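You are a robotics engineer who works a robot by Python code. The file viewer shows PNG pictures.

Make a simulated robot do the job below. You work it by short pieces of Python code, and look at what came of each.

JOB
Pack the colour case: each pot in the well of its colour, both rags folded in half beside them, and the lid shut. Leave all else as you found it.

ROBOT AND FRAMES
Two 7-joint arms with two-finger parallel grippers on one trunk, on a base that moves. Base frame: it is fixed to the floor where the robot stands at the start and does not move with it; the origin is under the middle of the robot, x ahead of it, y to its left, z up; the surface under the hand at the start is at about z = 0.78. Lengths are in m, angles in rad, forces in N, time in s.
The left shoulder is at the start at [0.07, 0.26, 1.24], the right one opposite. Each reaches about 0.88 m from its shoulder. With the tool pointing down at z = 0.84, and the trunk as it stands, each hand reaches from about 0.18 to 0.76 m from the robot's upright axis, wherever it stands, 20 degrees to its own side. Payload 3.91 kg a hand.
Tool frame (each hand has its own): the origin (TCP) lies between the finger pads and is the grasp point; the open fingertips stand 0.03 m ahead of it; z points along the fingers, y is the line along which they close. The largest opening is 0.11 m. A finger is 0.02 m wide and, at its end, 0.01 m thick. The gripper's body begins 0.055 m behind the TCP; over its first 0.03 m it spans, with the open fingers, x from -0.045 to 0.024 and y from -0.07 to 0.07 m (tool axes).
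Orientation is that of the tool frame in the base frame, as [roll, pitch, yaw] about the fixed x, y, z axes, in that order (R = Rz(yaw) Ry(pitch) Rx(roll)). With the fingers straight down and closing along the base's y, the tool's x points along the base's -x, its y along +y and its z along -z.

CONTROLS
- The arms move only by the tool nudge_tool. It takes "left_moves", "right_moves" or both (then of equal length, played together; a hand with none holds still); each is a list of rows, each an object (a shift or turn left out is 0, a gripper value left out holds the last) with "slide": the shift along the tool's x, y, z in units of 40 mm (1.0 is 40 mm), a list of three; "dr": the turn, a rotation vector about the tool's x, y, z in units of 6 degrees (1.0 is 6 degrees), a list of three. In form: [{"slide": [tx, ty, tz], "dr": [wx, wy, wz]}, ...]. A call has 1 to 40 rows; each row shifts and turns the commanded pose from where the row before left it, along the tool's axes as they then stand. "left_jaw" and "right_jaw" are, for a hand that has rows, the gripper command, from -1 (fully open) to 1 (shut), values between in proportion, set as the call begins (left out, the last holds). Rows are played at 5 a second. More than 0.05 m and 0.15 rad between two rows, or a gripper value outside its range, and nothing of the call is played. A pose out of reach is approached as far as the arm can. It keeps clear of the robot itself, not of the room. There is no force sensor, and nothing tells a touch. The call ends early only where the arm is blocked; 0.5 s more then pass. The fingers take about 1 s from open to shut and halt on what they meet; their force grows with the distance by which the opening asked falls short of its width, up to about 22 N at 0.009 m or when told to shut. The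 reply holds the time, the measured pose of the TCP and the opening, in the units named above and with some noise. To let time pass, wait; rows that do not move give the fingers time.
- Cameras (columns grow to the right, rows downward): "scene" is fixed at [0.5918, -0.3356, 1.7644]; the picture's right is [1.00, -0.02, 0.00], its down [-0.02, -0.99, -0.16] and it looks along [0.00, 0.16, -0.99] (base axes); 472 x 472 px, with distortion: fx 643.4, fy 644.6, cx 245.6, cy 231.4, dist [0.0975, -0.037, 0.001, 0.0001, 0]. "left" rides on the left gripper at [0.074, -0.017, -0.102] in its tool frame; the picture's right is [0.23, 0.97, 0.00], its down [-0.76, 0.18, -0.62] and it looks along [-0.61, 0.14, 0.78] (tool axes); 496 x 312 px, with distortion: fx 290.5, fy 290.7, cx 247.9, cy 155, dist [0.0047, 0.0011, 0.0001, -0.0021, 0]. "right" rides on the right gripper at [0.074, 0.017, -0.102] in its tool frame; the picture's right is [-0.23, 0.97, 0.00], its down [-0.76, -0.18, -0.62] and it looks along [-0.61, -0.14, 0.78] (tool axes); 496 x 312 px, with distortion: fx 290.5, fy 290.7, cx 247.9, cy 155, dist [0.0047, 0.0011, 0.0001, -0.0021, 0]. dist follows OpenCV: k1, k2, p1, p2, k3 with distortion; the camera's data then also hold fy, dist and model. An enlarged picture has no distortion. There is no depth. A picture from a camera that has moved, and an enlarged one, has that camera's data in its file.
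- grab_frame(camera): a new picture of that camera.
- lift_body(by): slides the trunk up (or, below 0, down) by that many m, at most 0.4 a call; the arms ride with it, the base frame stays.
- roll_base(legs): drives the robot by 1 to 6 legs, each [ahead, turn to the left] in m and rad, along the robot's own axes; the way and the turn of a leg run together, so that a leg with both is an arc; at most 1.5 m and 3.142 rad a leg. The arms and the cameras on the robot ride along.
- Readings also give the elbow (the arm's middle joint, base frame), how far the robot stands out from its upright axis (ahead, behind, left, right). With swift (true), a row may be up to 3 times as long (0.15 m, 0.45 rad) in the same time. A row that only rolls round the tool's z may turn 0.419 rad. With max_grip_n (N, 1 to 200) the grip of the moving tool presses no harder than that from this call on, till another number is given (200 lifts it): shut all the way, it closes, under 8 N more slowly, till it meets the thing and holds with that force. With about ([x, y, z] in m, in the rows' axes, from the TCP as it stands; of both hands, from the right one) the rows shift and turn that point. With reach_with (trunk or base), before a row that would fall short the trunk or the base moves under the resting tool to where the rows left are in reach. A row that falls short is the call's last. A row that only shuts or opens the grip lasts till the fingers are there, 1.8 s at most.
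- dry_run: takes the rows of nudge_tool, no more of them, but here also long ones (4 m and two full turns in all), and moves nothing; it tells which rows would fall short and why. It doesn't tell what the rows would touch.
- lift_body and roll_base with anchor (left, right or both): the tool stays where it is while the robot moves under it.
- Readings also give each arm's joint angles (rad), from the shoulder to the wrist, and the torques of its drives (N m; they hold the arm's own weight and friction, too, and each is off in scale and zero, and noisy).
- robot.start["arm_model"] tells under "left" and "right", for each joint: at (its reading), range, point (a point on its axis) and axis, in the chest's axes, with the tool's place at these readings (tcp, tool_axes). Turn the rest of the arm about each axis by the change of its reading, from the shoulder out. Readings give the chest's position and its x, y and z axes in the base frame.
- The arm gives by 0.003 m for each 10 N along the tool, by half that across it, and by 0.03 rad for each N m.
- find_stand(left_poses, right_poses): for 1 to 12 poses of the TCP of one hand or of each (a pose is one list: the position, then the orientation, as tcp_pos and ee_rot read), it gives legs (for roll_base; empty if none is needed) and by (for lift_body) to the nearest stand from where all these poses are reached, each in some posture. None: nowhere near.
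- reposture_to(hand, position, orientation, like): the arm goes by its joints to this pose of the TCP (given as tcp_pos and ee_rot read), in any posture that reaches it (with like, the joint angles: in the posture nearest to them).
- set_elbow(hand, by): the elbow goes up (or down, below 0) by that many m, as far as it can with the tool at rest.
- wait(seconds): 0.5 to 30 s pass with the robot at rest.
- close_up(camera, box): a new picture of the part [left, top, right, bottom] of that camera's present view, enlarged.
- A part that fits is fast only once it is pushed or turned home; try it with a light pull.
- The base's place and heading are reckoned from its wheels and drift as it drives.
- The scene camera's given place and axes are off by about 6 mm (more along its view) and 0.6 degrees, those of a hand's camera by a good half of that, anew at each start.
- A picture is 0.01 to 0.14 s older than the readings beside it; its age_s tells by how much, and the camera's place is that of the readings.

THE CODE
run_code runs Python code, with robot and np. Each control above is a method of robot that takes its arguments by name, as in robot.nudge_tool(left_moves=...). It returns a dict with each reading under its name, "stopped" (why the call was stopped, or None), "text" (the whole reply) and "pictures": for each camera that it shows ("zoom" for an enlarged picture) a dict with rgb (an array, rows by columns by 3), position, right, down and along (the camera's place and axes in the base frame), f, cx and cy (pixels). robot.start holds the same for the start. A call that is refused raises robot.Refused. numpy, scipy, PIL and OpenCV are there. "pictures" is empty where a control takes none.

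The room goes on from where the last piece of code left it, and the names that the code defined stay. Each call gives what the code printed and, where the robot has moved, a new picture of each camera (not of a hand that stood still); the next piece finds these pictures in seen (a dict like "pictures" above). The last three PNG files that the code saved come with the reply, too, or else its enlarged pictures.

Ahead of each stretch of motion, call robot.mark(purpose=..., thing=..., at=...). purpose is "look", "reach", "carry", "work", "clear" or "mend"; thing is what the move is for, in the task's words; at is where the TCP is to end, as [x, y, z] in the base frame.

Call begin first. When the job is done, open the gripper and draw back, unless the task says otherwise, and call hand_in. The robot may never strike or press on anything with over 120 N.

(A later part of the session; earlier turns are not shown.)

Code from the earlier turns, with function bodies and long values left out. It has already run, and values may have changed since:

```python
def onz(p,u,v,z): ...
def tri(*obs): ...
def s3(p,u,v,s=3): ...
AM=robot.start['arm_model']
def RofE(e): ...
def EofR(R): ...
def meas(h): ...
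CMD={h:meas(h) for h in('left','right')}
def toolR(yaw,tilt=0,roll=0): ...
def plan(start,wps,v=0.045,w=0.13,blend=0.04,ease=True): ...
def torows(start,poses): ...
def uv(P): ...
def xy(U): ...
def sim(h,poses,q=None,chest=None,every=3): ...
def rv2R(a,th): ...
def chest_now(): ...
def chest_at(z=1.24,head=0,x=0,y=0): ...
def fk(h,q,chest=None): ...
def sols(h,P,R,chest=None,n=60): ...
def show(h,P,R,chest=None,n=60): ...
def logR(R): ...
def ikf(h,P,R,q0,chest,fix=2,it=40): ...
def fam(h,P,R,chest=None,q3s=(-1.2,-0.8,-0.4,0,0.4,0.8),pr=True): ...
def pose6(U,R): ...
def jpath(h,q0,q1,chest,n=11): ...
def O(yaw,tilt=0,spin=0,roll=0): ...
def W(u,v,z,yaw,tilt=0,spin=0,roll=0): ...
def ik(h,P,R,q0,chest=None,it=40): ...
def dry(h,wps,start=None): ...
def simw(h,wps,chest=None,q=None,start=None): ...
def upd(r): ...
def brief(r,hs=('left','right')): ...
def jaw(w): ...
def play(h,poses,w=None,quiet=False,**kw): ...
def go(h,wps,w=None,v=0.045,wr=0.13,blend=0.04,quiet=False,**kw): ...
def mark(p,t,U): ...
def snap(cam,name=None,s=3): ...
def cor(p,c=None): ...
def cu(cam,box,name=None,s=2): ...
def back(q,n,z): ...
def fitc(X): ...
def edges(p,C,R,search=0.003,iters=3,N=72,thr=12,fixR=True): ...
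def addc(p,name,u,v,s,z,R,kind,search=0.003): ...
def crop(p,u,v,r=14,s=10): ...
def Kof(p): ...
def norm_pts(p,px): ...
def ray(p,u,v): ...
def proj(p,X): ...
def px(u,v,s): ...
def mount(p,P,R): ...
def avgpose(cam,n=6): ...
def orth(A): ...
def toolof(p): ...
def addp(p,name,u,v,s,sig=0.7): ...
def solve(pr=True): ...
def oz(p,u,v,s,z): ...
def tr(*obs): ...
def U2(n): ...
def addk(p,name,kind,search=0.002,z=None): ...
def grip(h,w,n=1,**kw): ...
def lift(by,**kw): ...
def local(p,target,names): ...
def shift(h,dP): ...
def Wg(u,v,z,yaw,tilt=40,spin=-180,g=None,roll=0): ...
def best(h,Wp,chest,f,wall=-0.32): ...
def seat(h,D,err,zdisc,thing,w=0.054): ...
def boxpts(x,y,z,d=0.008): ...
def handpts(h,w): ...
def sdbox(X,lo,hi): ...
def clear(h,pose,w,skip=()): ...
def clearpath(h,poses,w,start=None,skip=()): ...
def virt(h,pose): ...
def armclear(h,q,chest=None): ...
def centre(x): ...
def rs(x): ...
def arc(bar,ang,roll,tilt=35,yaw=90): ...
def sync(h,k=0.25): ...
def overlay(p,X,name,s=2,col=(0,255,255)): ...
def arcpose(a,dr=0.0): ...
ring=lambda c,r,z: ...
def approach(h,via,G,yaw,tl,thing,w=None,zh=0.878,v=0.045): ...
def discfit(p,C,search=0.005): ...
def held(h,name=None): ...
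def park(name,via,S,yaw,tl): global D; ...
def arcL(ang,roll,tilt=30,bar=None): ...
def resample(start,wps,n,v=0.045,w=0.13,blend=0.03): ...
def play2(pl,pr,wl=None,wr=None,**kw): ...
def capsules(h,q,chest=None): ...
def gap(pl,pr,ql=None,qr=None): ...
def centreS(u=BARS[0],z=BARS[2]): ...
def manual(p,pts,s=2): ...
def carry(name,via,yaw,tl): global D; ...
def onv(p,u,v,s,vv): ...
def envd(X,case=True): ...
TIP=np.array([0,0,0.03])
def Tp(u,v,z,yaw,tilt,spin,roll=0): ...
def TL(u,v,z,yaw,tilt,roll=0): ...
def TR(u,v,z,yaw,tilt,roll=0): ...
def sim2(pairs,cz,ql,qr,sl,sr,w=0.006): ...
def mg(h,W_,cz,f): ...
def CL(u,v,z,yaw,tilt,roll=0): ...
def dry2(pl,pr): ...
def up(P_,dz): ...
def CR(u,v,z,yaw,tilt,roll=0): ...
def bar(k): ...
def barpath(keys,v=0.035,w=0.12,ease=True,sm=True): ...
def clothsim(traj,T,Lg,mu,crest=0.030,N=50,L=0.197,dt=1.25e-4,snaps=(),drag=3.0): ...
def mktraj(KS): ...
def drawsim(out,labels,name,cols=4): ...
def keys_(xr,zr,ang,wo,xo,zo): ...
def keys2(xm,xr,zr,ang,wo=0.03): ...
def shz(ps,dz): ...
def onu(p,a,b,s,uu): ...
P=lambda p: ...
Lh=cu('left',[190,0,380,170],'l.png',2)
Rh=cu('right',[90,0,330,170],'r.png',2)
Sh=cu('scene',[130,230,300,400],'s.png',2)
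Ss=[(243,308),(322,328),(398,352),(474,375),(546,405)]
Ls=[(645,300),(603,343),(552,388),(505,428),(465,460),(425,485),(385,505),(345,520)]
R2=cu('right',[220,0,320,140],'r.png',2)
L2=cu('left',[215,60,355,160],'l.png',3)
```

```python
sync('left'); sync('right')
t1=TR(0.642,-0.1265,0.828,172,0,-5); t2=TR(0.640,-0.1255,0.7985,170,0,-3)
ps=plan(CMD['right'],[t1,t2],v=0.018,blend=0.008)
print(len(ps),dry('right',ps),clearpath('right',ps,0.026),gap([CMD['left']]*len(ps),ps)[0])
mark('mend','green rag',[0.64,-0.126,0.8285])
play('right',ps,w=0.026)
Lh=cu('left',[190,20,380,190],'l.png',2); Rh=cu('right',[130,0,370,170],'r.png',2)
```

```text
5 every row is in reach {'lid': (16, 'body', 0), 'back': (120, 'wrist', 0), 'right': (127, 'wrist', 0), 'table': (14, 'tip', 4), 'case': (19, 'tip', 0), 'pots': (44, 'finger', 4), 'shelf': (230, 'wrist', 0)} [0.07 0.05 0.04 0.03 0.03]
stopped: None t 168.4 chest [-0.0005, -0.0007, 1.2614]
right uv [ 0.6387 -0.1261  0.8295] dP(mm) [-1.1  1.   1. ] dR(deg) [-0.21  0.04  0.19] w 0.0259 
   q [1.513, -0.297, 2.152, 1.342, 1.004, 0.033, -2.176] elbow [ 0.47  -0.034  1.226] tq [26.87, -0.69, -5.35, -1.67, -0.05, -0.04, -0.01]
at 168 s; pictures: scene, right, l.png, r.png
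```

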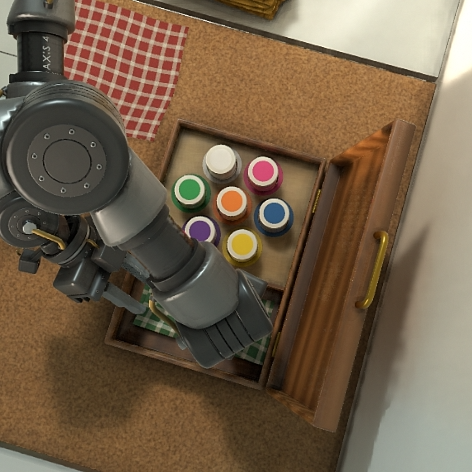

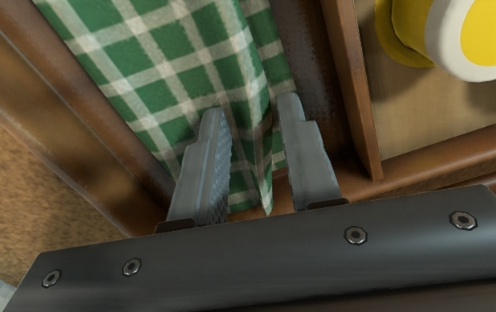

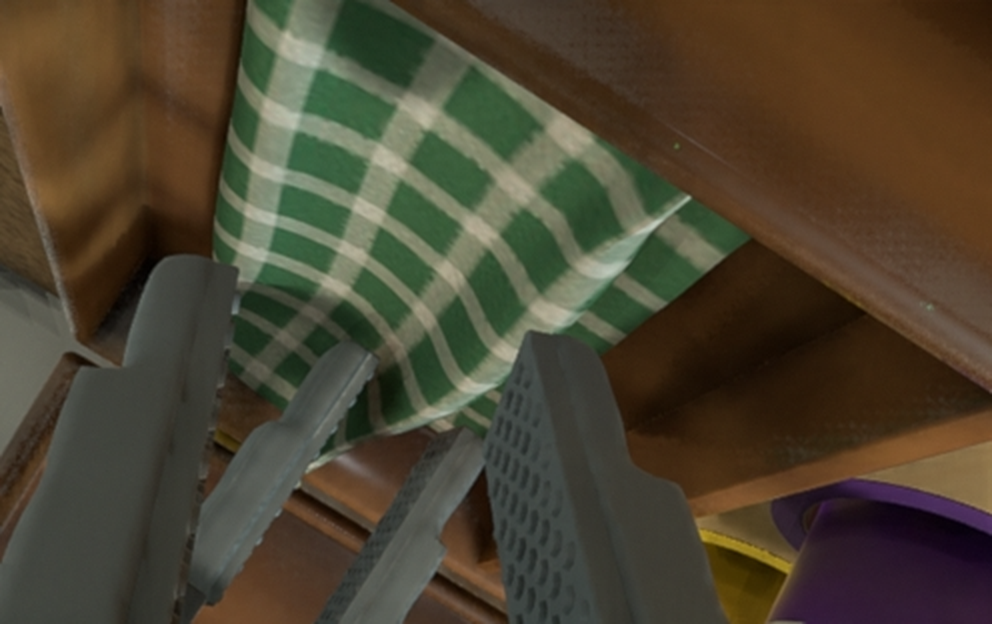

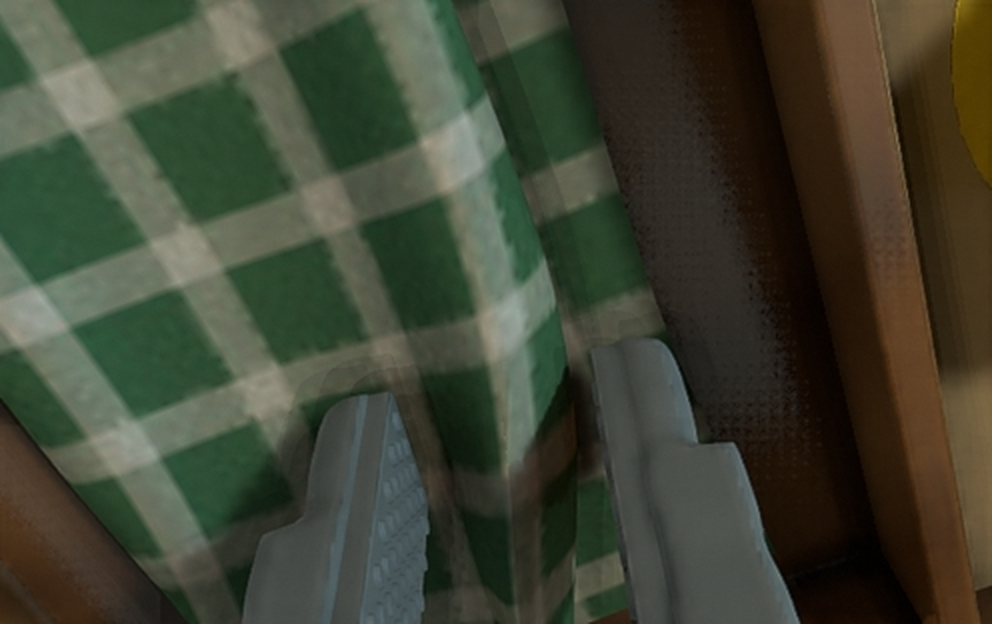

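```python
grip('right',0.002)
t3=TR(0.640,-0.126,0.826,178,0,-8)
ps=plan(CMD['right'],[t3],v=0.012)
print(len(ps),dry('right',ps),gap([CMD['left']]*len(ps),ps)[0])
play('right',ps)
Lh=cu('left',[190,20,380,190],'l.png',2); Rh=snap('right','r.png',2); Sh=cu('scene',[100,240,290,400],'s.png',2)
```

```text
stopped: None t 169.2 chest [-0.0003, -0.001, 1.2614]
right uv [ 0.6389 -0.1262  0.8293] dP(mm) [-0.8  0.8  0.8] dR(deg) [-0.21  0.04  0.19] w 0.0024 
   q [1.513, -0.297, 2.15, 1.342, 1.002, 0.035, -2.175] elbow [ 0.473 -0.034  1.224] tq [26.25, -0.25, -5.23, -2.08, 0.1, -0.11, 0.02]
4 every row is in reach [0.03 0.04 0.04 0.04]
stopped: None t 170.3 chest [-0.0004, -0.0011, 1.2614]
right uv [ 0.6409 -0.1291  0.8559] dP(mm) [1.  1.1 0.2] dR(deg) [-0.11  0.12 -0.19] w 0.0024 
   q [1.555, -0.265, 2.119, 1.386, 1.122, -0.014, -2.374] elbow [ 0.478 -0.047  1.237] tq [26.56, -0.73, -5.07, -1.81, 0.29, -0.06, -0.06]
at 170 s; pictures: scene, right, l.png, r.png, s.png
```

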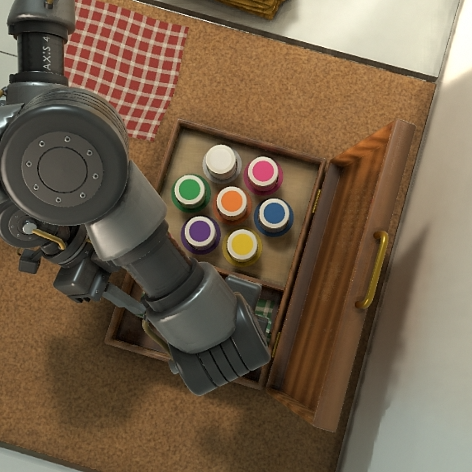

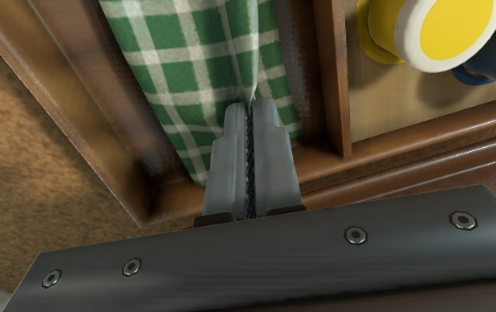

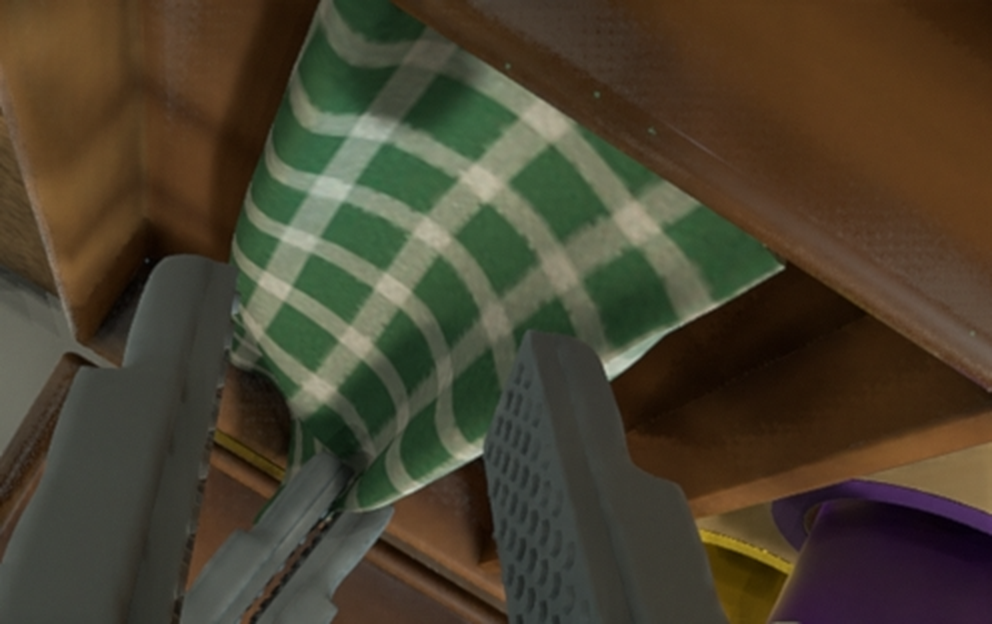

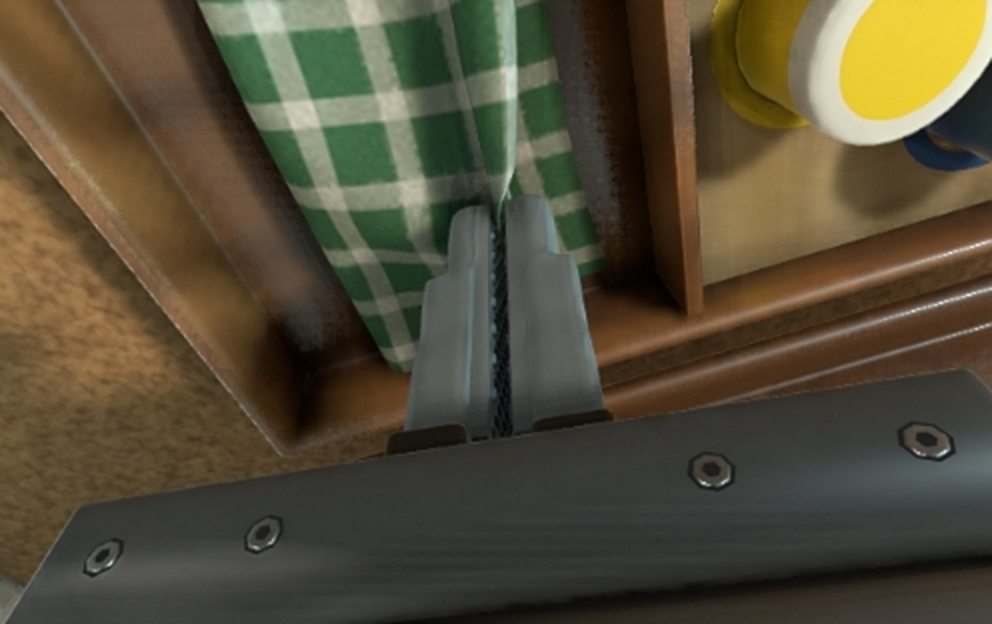

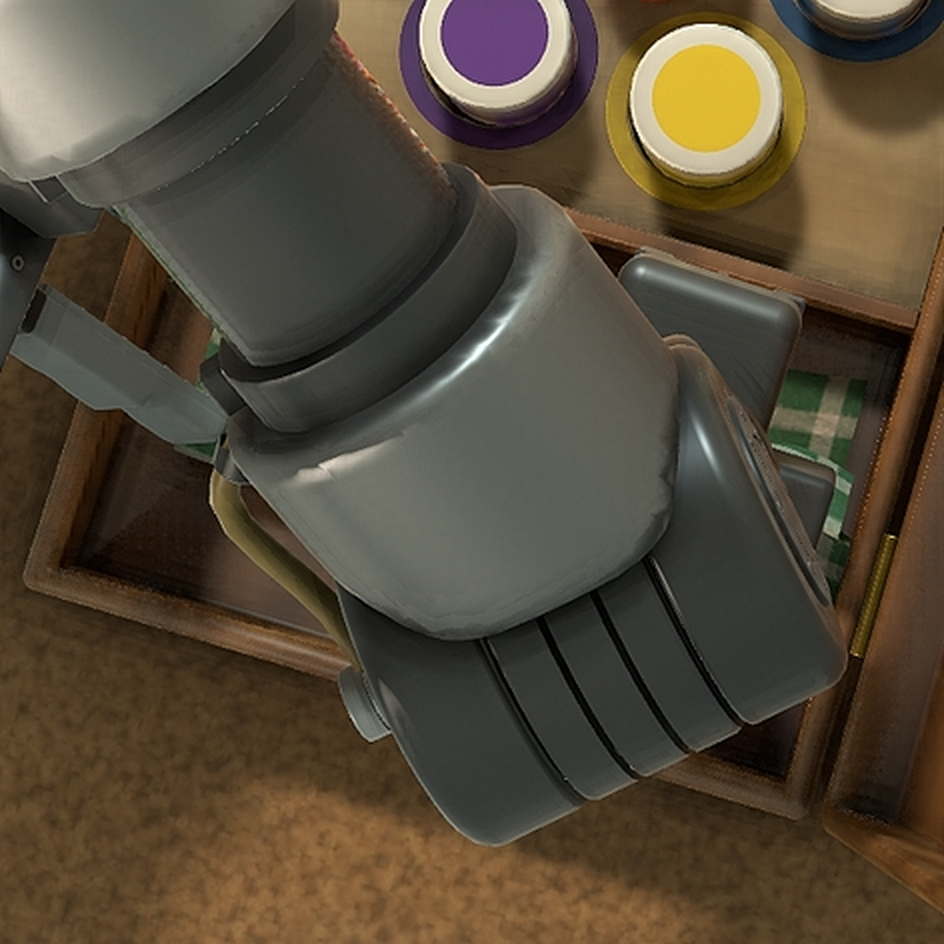

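```python
o,r=ray(cor(Lh),*px(782,267,2)); o=uv(o); r=uv(r); pc=uv(meas('right')[0]+meas('right')[1]@np.array([0,0,0.02])); print(o,pc)
for t in np.arange(0.12,0.20,0.01): X=o+r*t; print(np.round(X,3),round(np.linalg.norm(X-pc),3))
print('apex near',oz(Lh,325,0,2,0.797),oz(Sh,176,447,2,0.797),'free',oz(Rh,606,268,2,0.7905),oz(Rh,548,0,2,0.7905),oz(Sh,866,382,2,0.7905))
L2=cu('left',[270,50,370,130],'l.png',2)
```

```text
[ 0.3708 -0.1418  0.8867] [ 0.6409 -0.1263  0.8361]
[ 0.467 -0.11   0.822] 0.175
[ 0.475 -0.107  0.817] 0.168
[ 0.483 -0.104  0.812] 0.161
[ 0.491 -0.102  0.806] 0.155
[ 0.499 -0.099  0.801] 0.149
[ 0.507 -0.096  0.795] 0.143
[ 0.515 -0.094  0.79 ] 0.138
[ 0.523 -0.091  0.785] 0.134
[ 0.531 -0.088  0.779] 0.13
apex near [ 0.5097 -0.1725  0.797 ] [ 0.4928 -0.1713  0.797 ] free [ 0.6876 -0.0934  0.7905] [ 0.5973 -0.0956  0.7905] [ 0.6869 -0.0948  0.7905]
at 170 s; pictures: l.png
```

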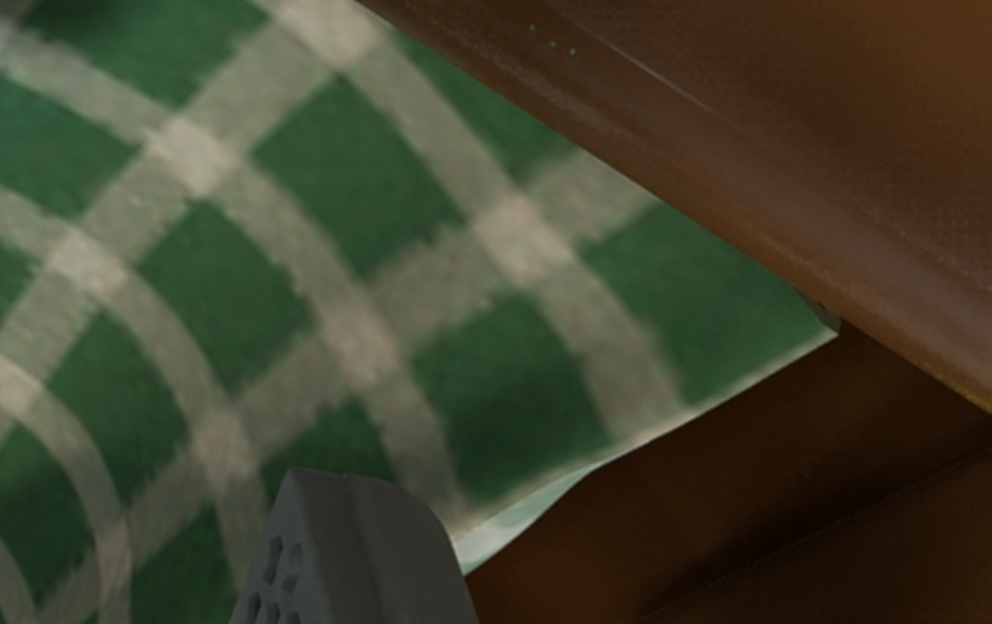

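```python
t4=TR(0.640,-0.112,0.815,182,0,-30)
ps=plan(CMD['right'],[t4],v=0.012,w=0.11)
print(len(ps),dry('right',ps),gap([CMD['left']]*len(ps),ps)[0],clearpath('right',ps,0.003))
play('right',ps)
Lh=cu('left',[190,20,380,190],'l.png',2); Rh=snap('right','r.png',2); Sh=cu('scene',[130,240,290,380],'s.png',2)
```

```text
5 every row is in reach [0.04 0.04 0.05 0.05 0.05] {'lid': (24, 'body', 4), 'back': (131, 'wrist', 4), 'right': (113, 'wrist', 4), 'table': (25, 'tip', 4), 'case': (22, 'tip', 4), 'pots': (48, 'tip', 4), 'shelf': (213, 'wrist', 4)}
stopped: None t 171.7 chest [0.0001, -0.0005, 1.2606]
right uv [ 0.6423 -0.1263  0.8416] dP(mm) [1.8 0.7 0.6] dR(deg) [-0.29 -0.01 -0.  ] w 0.0024 
   q [1.501, -0.009, 2.262, 1.22, 1.332, -0.124, -2.585] elbow [ 0.507 -0.132  1.216] tq [26.08, -0.67, -3.28, -2.99, 1.02, -0.45, -0.01]
at 172 s; pictures: scene, right, l.png, r.png, s.png
```

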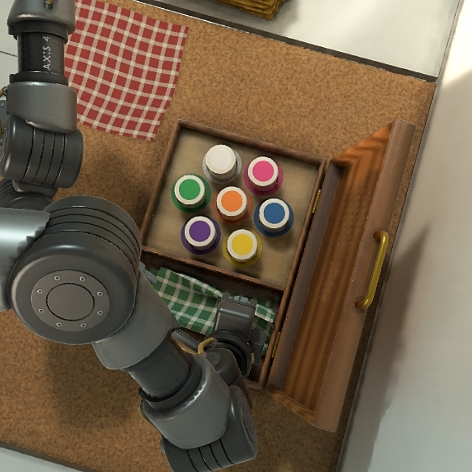

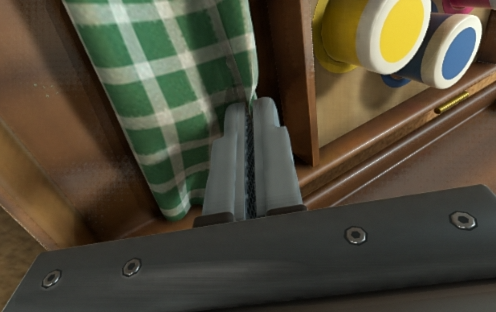

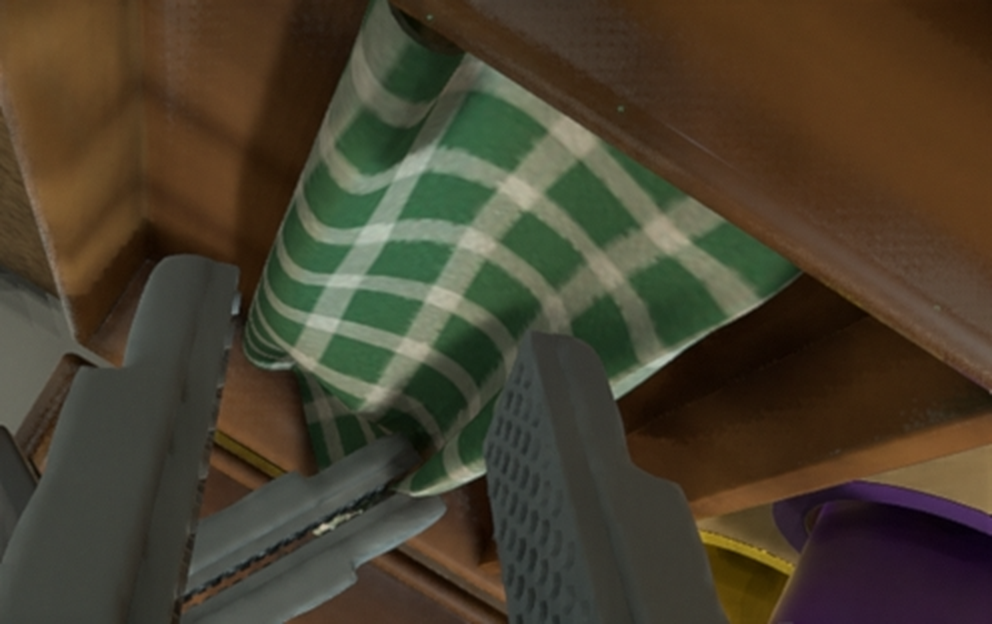

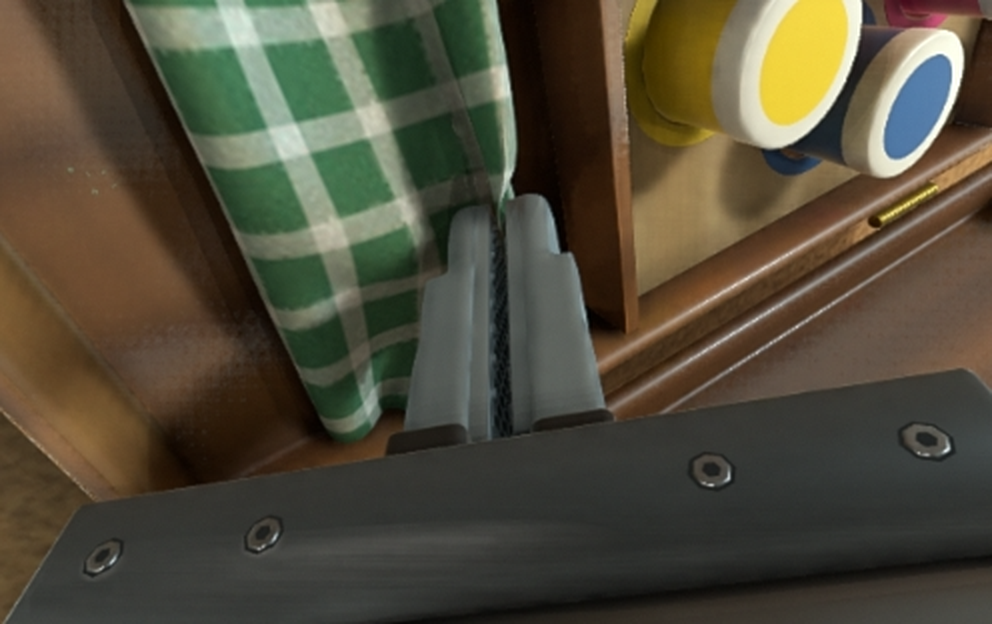

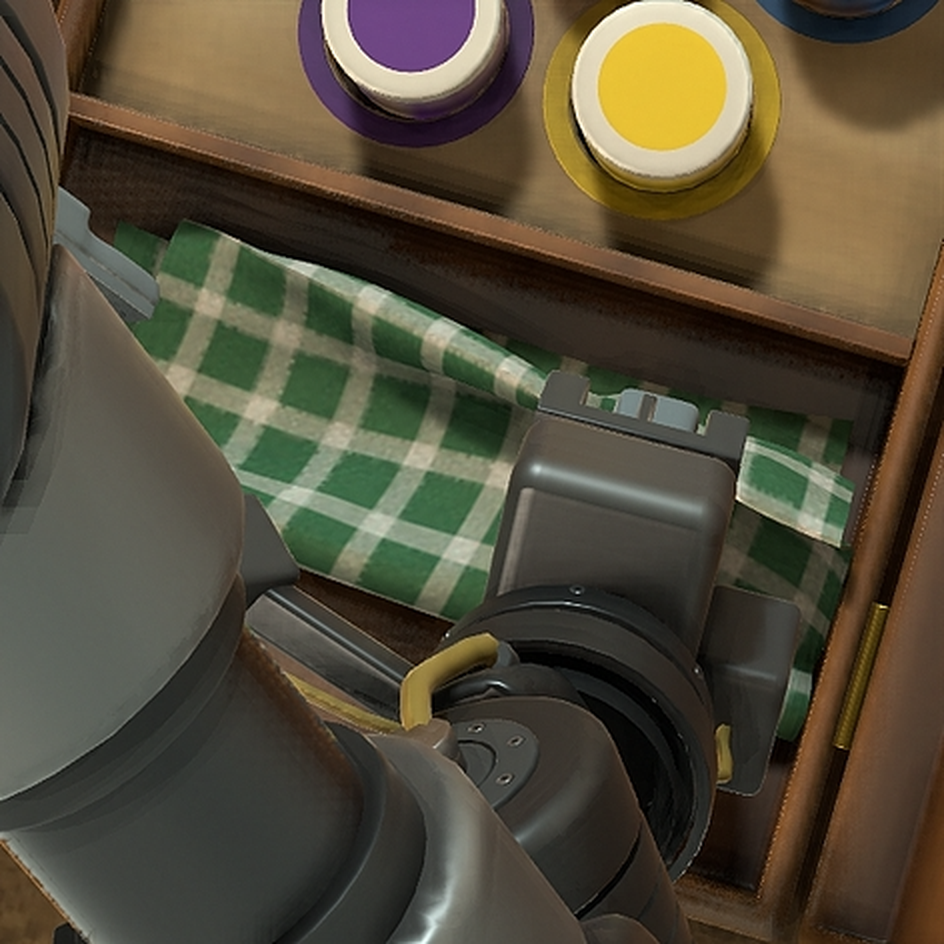

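```python
sync('right')
wp=[TR(0.640,-0.116,0.802,182,0,-26),TR(0.640,-0.124,0.794,182,0,-14),TR(0.640,-0.127,0.7885,182,0,-2)]
ps=plan(CMD['right'],wp,v=0.010,w=0.10,blend=0.004)
print(len(ps),dry('right',ps),gap([CMD['left']]*len(ps),ps)[0],clearpath('right',ps,0.003))
play('right',ps)
print(uv(meas('right')[0]+meas('right')[1]@TIP))
Lh=cu('left',[190,20,380,190],'l.png',2); Rh=snap('right','r.png',3)
```

```text
7 every row is in reach [0.05 0.05 0.04 0.04 0.04 0.03 0.03] {'lid': (23, 'body', 0), 'back': (130, 'wrist', 0), 'right': (115, 'wrist', 0), 'table': (5, 'tip', 6), 'case': (22, 'tip', 0), 'pots': (39, 'body', 6), 'shelf': (215, 'wrist', 0)}
stopped: None t 173.5 chest [-0.0005, -0.0001, 1.2635]
right uv [ 0.6393 -0.1274  0.8196] dP(mm) [-0.8  0.7  1.1] dR(deg) [ 0.33 -0.22 -0.06] w 0.0024 
   q [1.478, -0.29, 2.128, 1.3, 1.012, 0.031, -2.351] elbow [ 0.47  -0.035  1.214] tq [23.67, -0.17, -4.75, -2.07, -0.2, 0.01, 0.02]
[ 0.6394 -0.1261  0.7896]
at 174 s; pictures: scene, right, l.png, r.png
```

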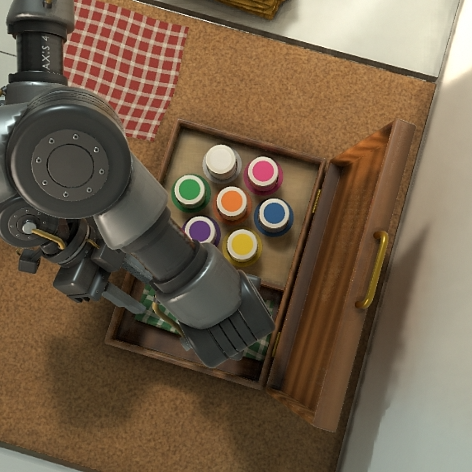

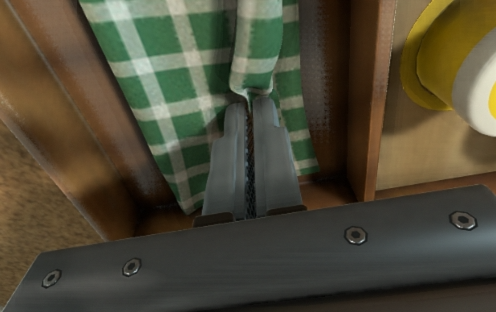

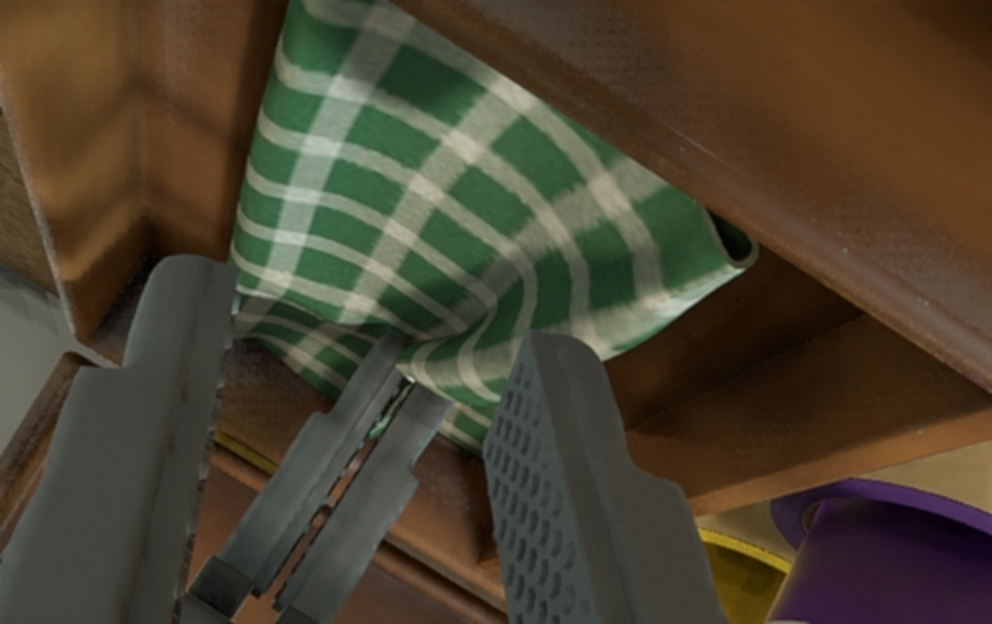

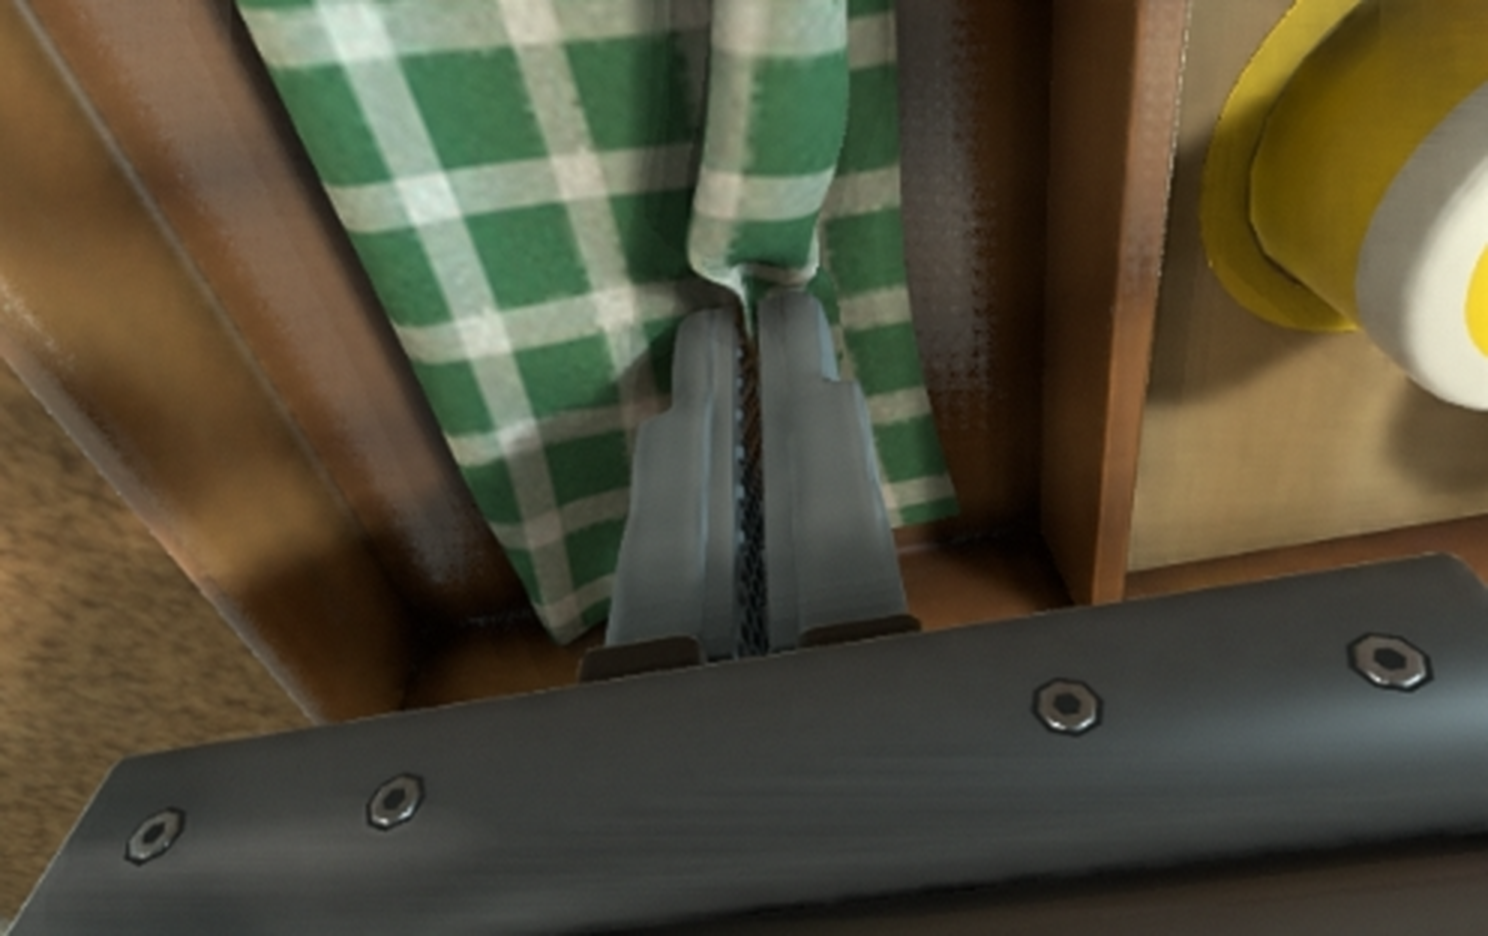

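```python
grip('right',0.036)
Lh=cu('left',[190,20,380,190],'l.png',2); Rh=snap('right','r.png',3)
```

```text
stopped: None t 174.5 chest [-0.0003, -0.0004, 1.2634]
right uv [ 0.6395 -0.1273  0.8199] dP(mm) [-0.6  0.7  1.4] dR(deg) [-0.07 -0.06 -0.  ] w 0.0361 
   q [1.478, -0.293, 2.126, 1.3, 1.009, 0.035, -2.347] elbow [ 0.47  -0.036  1.21 ] tq [25.48, -0.66, -4.81, -1.74, 0.08, 0.04, -0.02]
at 175 s; pictures: scene, right, l.png, r.png
```

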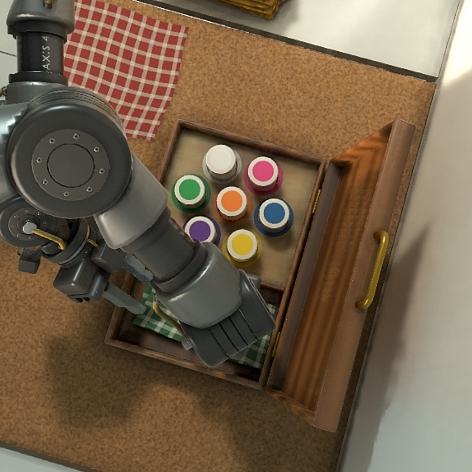

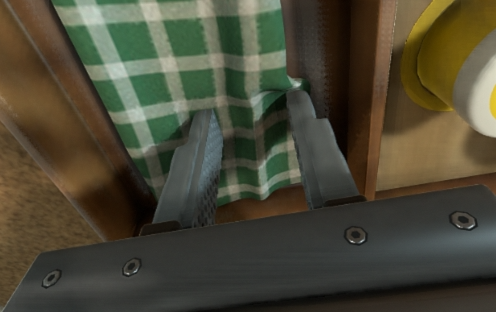

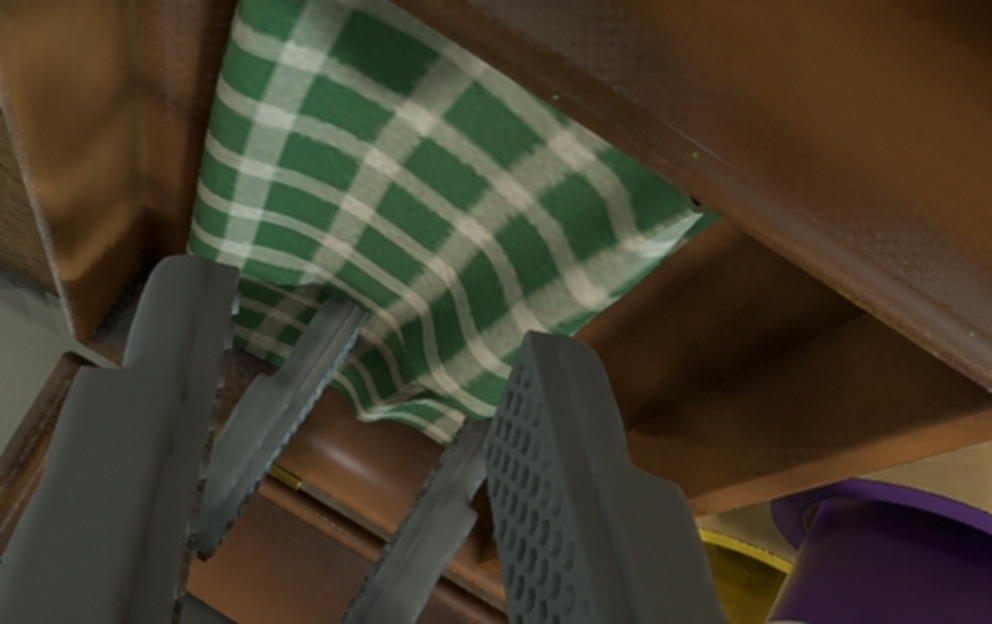

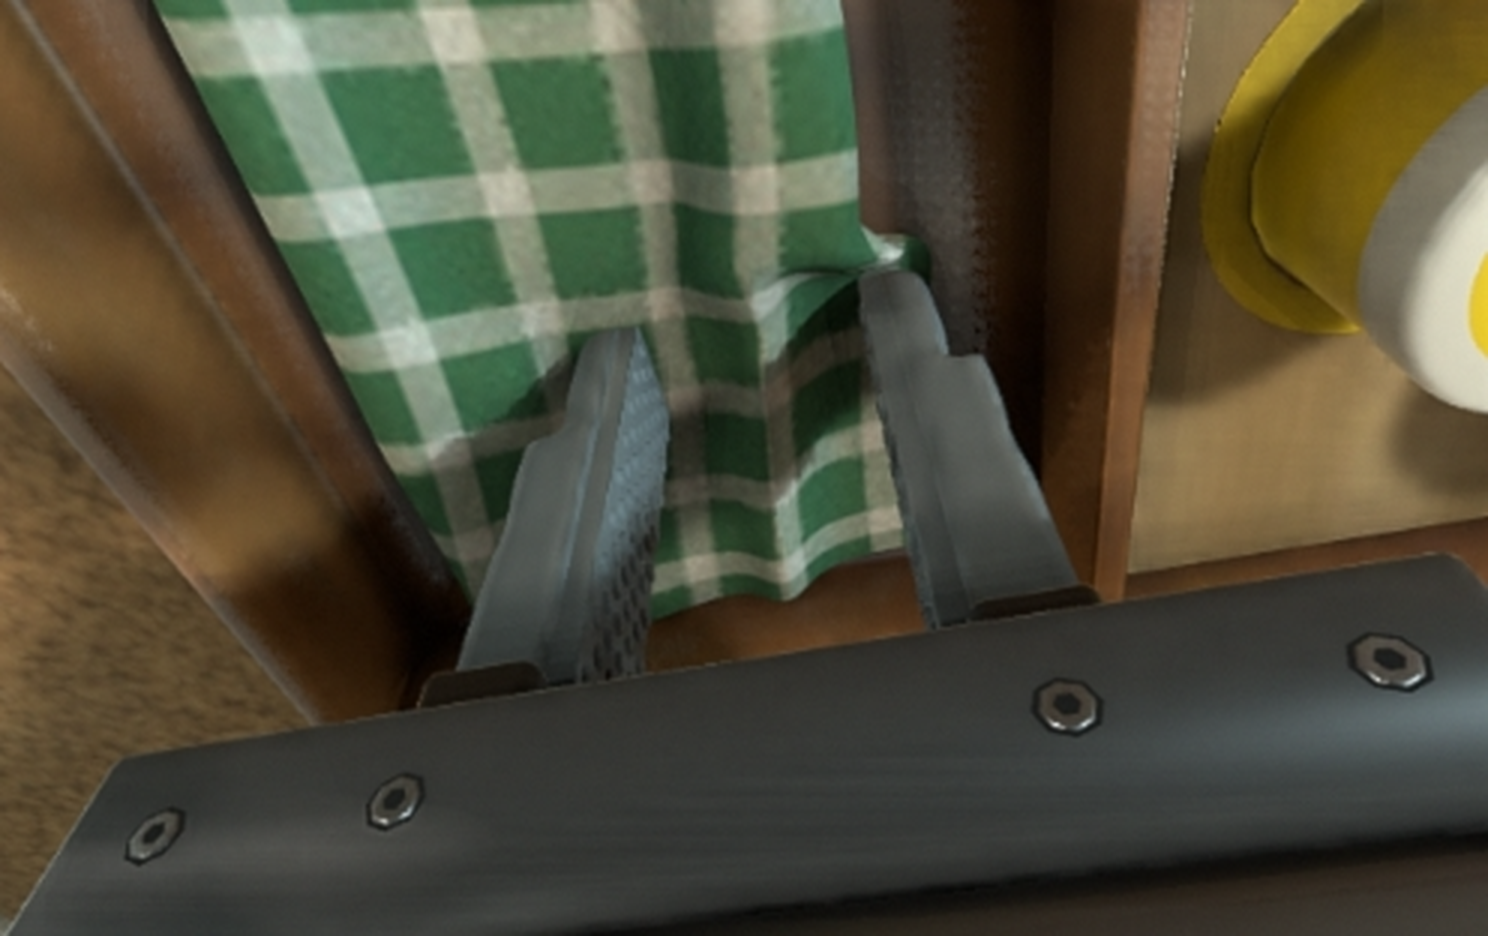

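```python
L2=cu('left',[280,40,350,100],'l.png',2)
print('nose',oz(Lh,700,205,2,0.795),oz(Lh,660,265,2,0.795),oz(Lh,600,315,2,0.795),'free',oz(Lh,718,215,2,0.7905),'apex',oz(Lh,240,0,2,0.797),oz(Lh,190,245,2,0.797),oz(Rh,165,0,3,0.797),oz(Rh,470,610,3,0.797))
print('nose R',oz(Rh,845,0,3,0.796),oz(Rh,860,215,3,0.796),'far edge',oz(Rh,930,265,3,0.792))
qr0=np.array([1.606,-0.154,2.197,2.213,1.087,-0.314,-1.881]); lo,hi=np.array(AM['right']['range']).T
for cz in(1.26,1.32,1.38):
  for (u_,v_,yw) in((0.362,-0.18,90),(0.362,-0.21,90),(0.362,-0.24,90),(0.375,-0.20,105),(0.375,-0.24,105)):
    s=''
    for tl,rl in((3,0),(12,0),(3,8)):
        P_=TR(u_,v_,0.779,yw,tl,rl); q,e=ik('right',*P_,qr0,chest_at(cz)); ac=armclear('right',q,chest_at(cz)); hc=clear('right',P_,0.04)
        s+=' | t%d r%d e%.3f q2 %.2f q4 %.2f q5 %.2f sh%d/%d w%d'%(tl,rl,e,q[1],q[3],q[4],ac['shelf'][0],hc['shelf'][0],ac['right'][0])
    print(cz,u_,v_,yw,s)
```

```text
nose [ 0.5058 -0.1112  0.795 ] [ 0.525  -0.1079  0.795 ] [ 0.5505 -0.1078  0.795 ] free [ 0.5121 -0.1066  0.7905] apex [ 0.5221 -0.1857  0.797 ] [ 0.6326 -0.1933  0.797 ] [ 0.5702 -0.1898  0.797 ] [ 0.6843 -0.1964  0.797 ]
nose R [ 0.5877 -0.1055  0.796 ] [ 0.6173 -0.1069  0.796 ] far edge [ 0.63   -0.0963  0.792 ]
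1.26 0.362 -0.18 90  | t3 r0 e0.000 q2 -0.40 q4 2.31 q5 0.98 sh93/83 w150 | t12 r0 e0.000 q2 -0.18 q4 2.30 q5 1.17 sh34/49 w91 | t3 r8 e0.000 q2 -0.40 q4 2.22 q5 1.00 sh97/83 w150
1.26 0.362 -0.21 90  | t3 r0 e0.000 q2 -0.29 q4 2.31 q5 1.05 sh57/53 w113 | t12 r0 e0.000 q2 -0.07 q4 2.29 q5 1.20 sh0/19 w57 | t3 r8 e0.000 q2 -0.30 q4 2.23 q5 1.03 sh66/53 w117
1.26 0.362 -0.24 90  | t3 r0 e0.000 q2 -0.18 q4 2.31 q5 1.08 sh22/23 w77 | t12 r0 e0.000 q2 0.03 q4 2.28 q5 1.22 sh-30/-11 w23 | t3 r8 e0.000 q2 -0.21 q4 2.22 q5 1.05 sh36/23 w83
1.26 0.375 -0.2 105  | t3 r0 e0.000 q2 -0.34 q4 2.27 q5 1.02 sh74/64 w128 | t12 r0 e0.000 q2 -0.15 q4 2.23 q5 1.16 sh26/31 w76 | t3 r8 e0.000 q2 -0.38 q4 2.19 q5 0.99 sh86/73 w141
1.26 0.375 -0.24 105  | t3 r0 e0.000 q2 -0.20 q4 2.27 q5 1.07 sh30/24 w81 | t12 r0 e0.000 q2 -0.02 q4 2.22 q5 1.18 sh-11/-9 w32 | t3 r8 e0.000 q2 -0.26 q4 2.19 q5 1.01 sh46/33 w97
1.32 0.362 -0.18 90  | t3 r0 e0.000 q2 -0.40 q4 2.13 q5 0.84 sh97/83 w157 | t12 r0 e0.000 q2 -0.21 q4 2.11 q5 1.08 sh43/49 w100 | t3 r8 e0.000 q2 -0.39 q4 2.05 q5 0.92 sh97/83 w155
1.32 0.362 -0.21 90  | t3 r0 e0.000 q2 -0.32 q4 2.13 q5 0.93 sh67/53 w123 | t12 r0 e0.000 q2 -0.10 q4 2.10 q5 1.12 sh8/19 w64 | t3 r8 e0.000 q2 -0.30 q4 2.05 q5 0.94 sh67/53 w122
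1.32 0.362 -0.24 90  | t3 r0 e0.000 q2 -0.21 q4 2.12 q5 0.98 sh32/23 w87 | t12 r0 e0.000 q2 -0.01 q4 2.09 q5 1.15 sh-23/-11 w30 | t3 r8 e0.000 q2 -0.21 q4 2.05 q5 0.97 sh37/23 w89
1.32 0.375 -0.2 105  | t3 r0 e0.000 q2 -0.36 q4 2.09 q5 0.92 sh77/64 w137 | t12 r0 e0.000 q2 -0.16 q4 2.05 q5 1.08 sh33/31 w82 | t3 r8 e0.000 q2 -0.37 q4 2.01 q5 0.91 sh86/73 w145
1.32 0.375 -0.24 105  | t3 r0 e0.000 q2 -0.22 q4 2.09 q5 0.97 sh37/24 w90 | t12 r0 e0.000 q2 -0.04 q4 2.03 q5 1.12 sh-4/-9 w37 | t3 r8 e0.000 q2 -0.26 q4 2.01 q5 0.94 sh46/33 w102
1.38 0.362 -0.18 90  | t3 r0 e0.000 q2 -0.40 q4 1.93 q5 0.72 sh97/83 w157 | t12 r0 e0.000 q2 -0.22 q4 1.91 q5 0.95 sh52/49 w110 | t3 r8 e0.000 q2 -0.36 q4 1.85 q5 0.81 sh97/83 w157
1.38 0.362 -0.21 90  | t3 r0 e0.000 q2 -0.32 q4 1.93 q5 0.79 sh67/53 w127 | t12 r0 e0.000 q2 -0.13 q4 1.90 q5 1.00 sh18/19 w74 | t3 r8 e0.000 q2 -0.29 q4 1.86 q5 0.84 sh67/53 w127
1.38 0.362 -0.24 90  | t3 r0 e0.000 q2 -0.23 q4 1.93 q5 0.84 sh37/23 w97 | t12 r0 e0.000 q2 -0.04 q4 1.88 q5 1.04 sh-14/-11 w39 | t3 r8 e0.000 q2 -0.21 q4 1.85 q5 0.88 sh37/23 w94
1.38 0.375 -0.2 105  | t3 r0 e0.000 q2 -0.35 q4 1.90 q5 0.79 sh77/64 w137 | t12 r0 e0.000 q2 -0.17 q4 1.85 q5 0.98 sh40/31 w90 | t3 r8 e0.000 q2 -0.35 q4 1.82 q5 0.82 sh86/73 w145
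1.38 0.375 -0.24 105  | t3 r0 e0.000 q2 -0.23 q4 1.89 q5 0.85 sh37/24 w97 | t12 r0 e0.000 q2 -0.06 q4 1.83 q5 1.03 sh2/-9 w44 | t3 r8 e0.000 q2 -0.24 q4 1.82 q5 0.85 sh46/33 w105
at 175 s; pictures: l.png
```

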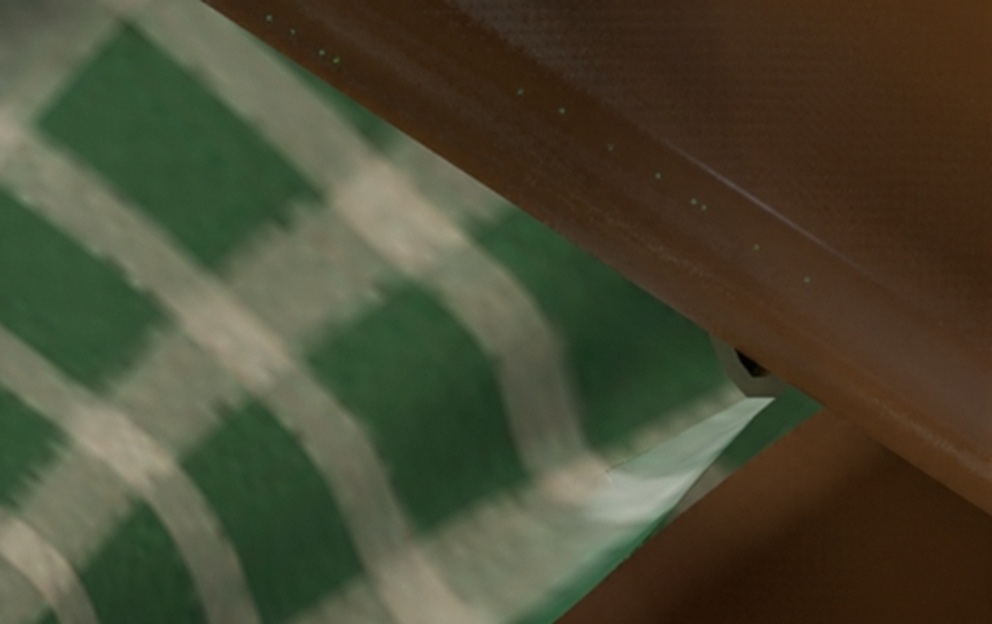

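```python
sync('left'); sync('right')
hovL=CL(0.337,0.118,0.815,-90,25)
plh=plan(CMD['left'],[CL(0.485,-0.11,0.875,-12,40,-22),CL(0.38,0.05,0.87,-60,30,-8),hovL],v=0.042)
print(len(plh),dry('left',plh),clearpath('left',plh,0.09))
for (ue,ve,yw,tl) in((0.362,-0.19,-90,44),(0.362,-0.19,-90,50),(0.362,-0.17,-90,48),(0.362,-0.15,-90,48),(0.362,-0.13,-90,46)):
    pd_=plan(hovL,[CL(0.337,0.115,0.778,-90,25),CL(ue,ve,0.778,yw,tl)],v=0.045,blend=0.001)
    print(ue,ve,tl,dry('left',plh+pd_)[:200],clear('left',pd_[-1],0.09)['table'])
q=simw('left',[CL(0.485,-0.11,0.875,-12,40,-22),CL(0.38,0.05,0.87,-60,30,-8),hovL,CL(0.362,-0.15,0.778,-90,48)])
```

```text
15 every row is in reach {'lid': (190, 'tip', 0), 'back': (324, 'tip', 0), 'right': (208, 'tip', 0), 'table': (32, 'tip', 14), 'case': (7, 'tip', 0), 'pots': (32, 'tip', 1), 'shelf': (186, 'carrier', 0)}
0.362 -0.19 44 every row is in reach (-5, 'tip')
0.362 -0.19 50 every row is in reach (-5, 'tip')
0.362 -0.17 48 every row is in reach (-5, 'tip')
0.362 -0.15 48 every row is in reach (-5, 'tip')
0.362 -0.13 46 every row is in reach (-5, 'tip')
[ 0.476 -0.097  0.902] q [ 1.04 -0.18 -1.58  1.55 -0.72 -0.93  2.29] err 0.000 elbow [0.32 0.27 1.08] (vmin 0.24) wrist [ 0.37 -0.02  1.04]
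[0.38  0.058 0.9  ] q [ 1.25  0.21 -1.67  1.95 -0.95 -0.38  1.79] err 0.000 elbow [0.31 0.42 1.14] (vmin 0.30) wrist [0.35 0.15 1.06]
[0.337 0.122 0.846] q [ 1.24  0.32 -1.81  1.95 -0.93 -0.27  1.17] err 0.000 elbow [0.29 0.46 1.14] (vmin 0.43) wrist [0.34 0.2  1.02]
[ 0.362 -0.134  0.805] q [ 0.94 -0.13 -1.76  1.38 -0.57 -0.16  0.9 ] err 0.000 elbow [0.29 0.28 1.04] (vmin 0.28) wrist [0.36 0.01 0.93]
at 175 s; pictures: scene
```

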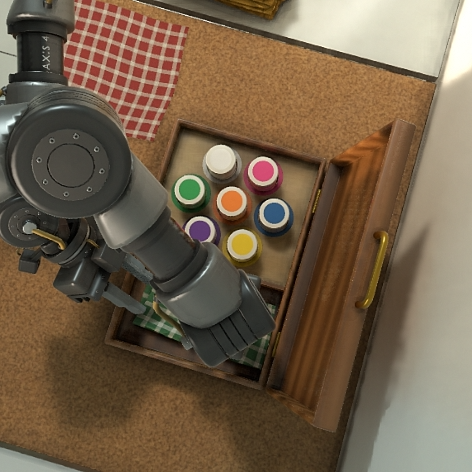

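```python
r1=TR(0.638,-0.127,0.812,182,0,-2); r2=TR(0.565,-0.117,0.825,182,0,-6)
pa=plan(CMD['right'],[r1],v=0.008); pb=resample(r1,[r2],len(plh)-len(pa))
prh=pa+pb
g,ql,qr=gap(plh,prh); print(len(pa),len(pb),g,np.round(qr,2),dry2(plh,prh),clearpath('right',prh,0.036))
assert g.min()>0.02
play2(plh,prh,wl=0.09)
Rh=snap('right','r.png',3); Lr=snap('left','l.png',2)
```

```text
4 11 [0.03 0.03 0.04 0.07 0.08 0.1  0.11 0.12 0.13 0.13 0.15 0.16 0.18 0.19
 0.2 ] [ 1.61 -0.4   2.21  1.72  1.03 -0.11 -2.6 ] every row is in reach {'lid': (29, 'body', 0), 'back': (135, 'wrist', 0), 'right': (195, 'wrist', 13), 'table': (7, 'tip', 0), 'case': (12, 'tip', 11), 'pots': (35, 'tip', 13), 'shelf': (200, 'wrist', 14)}
stopped: None t 178.0 chest [0.0003, 0.0001, 1.2642]
left uv [0.3368 0.1217 0.8453] dP(mm) [-0.2 -0.3 -0.9] dR(deg) [-0.38  0.08 -0.  ] w 0.0906 
   q [1.241, 0.321, -1.812, 1.95, -0.92, -0.271, 1.164] elbow [0.29  0.456 1.138] tq [18.8, 0.02, 8.13, 2.95, 0.79, 0.46, 0.18]
right uv [ 0.5656 -0.1206  0.8535] dP(mm) [ 0.5 -0.5 -1.3] dR(deg) [-0.13  0.17 -0.12] w 0.0361 
   q [1.588, -0.408, 2.187, 1.71, 1.054, -0.115, -2.583] elbow [0.448 0.002 1.251] tq [24.43, -0.25, -5.48, -1.53, 0.31, -0.01, 0.01]
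at 178 s; pictures: scene, right, left, r.png, l.png
```

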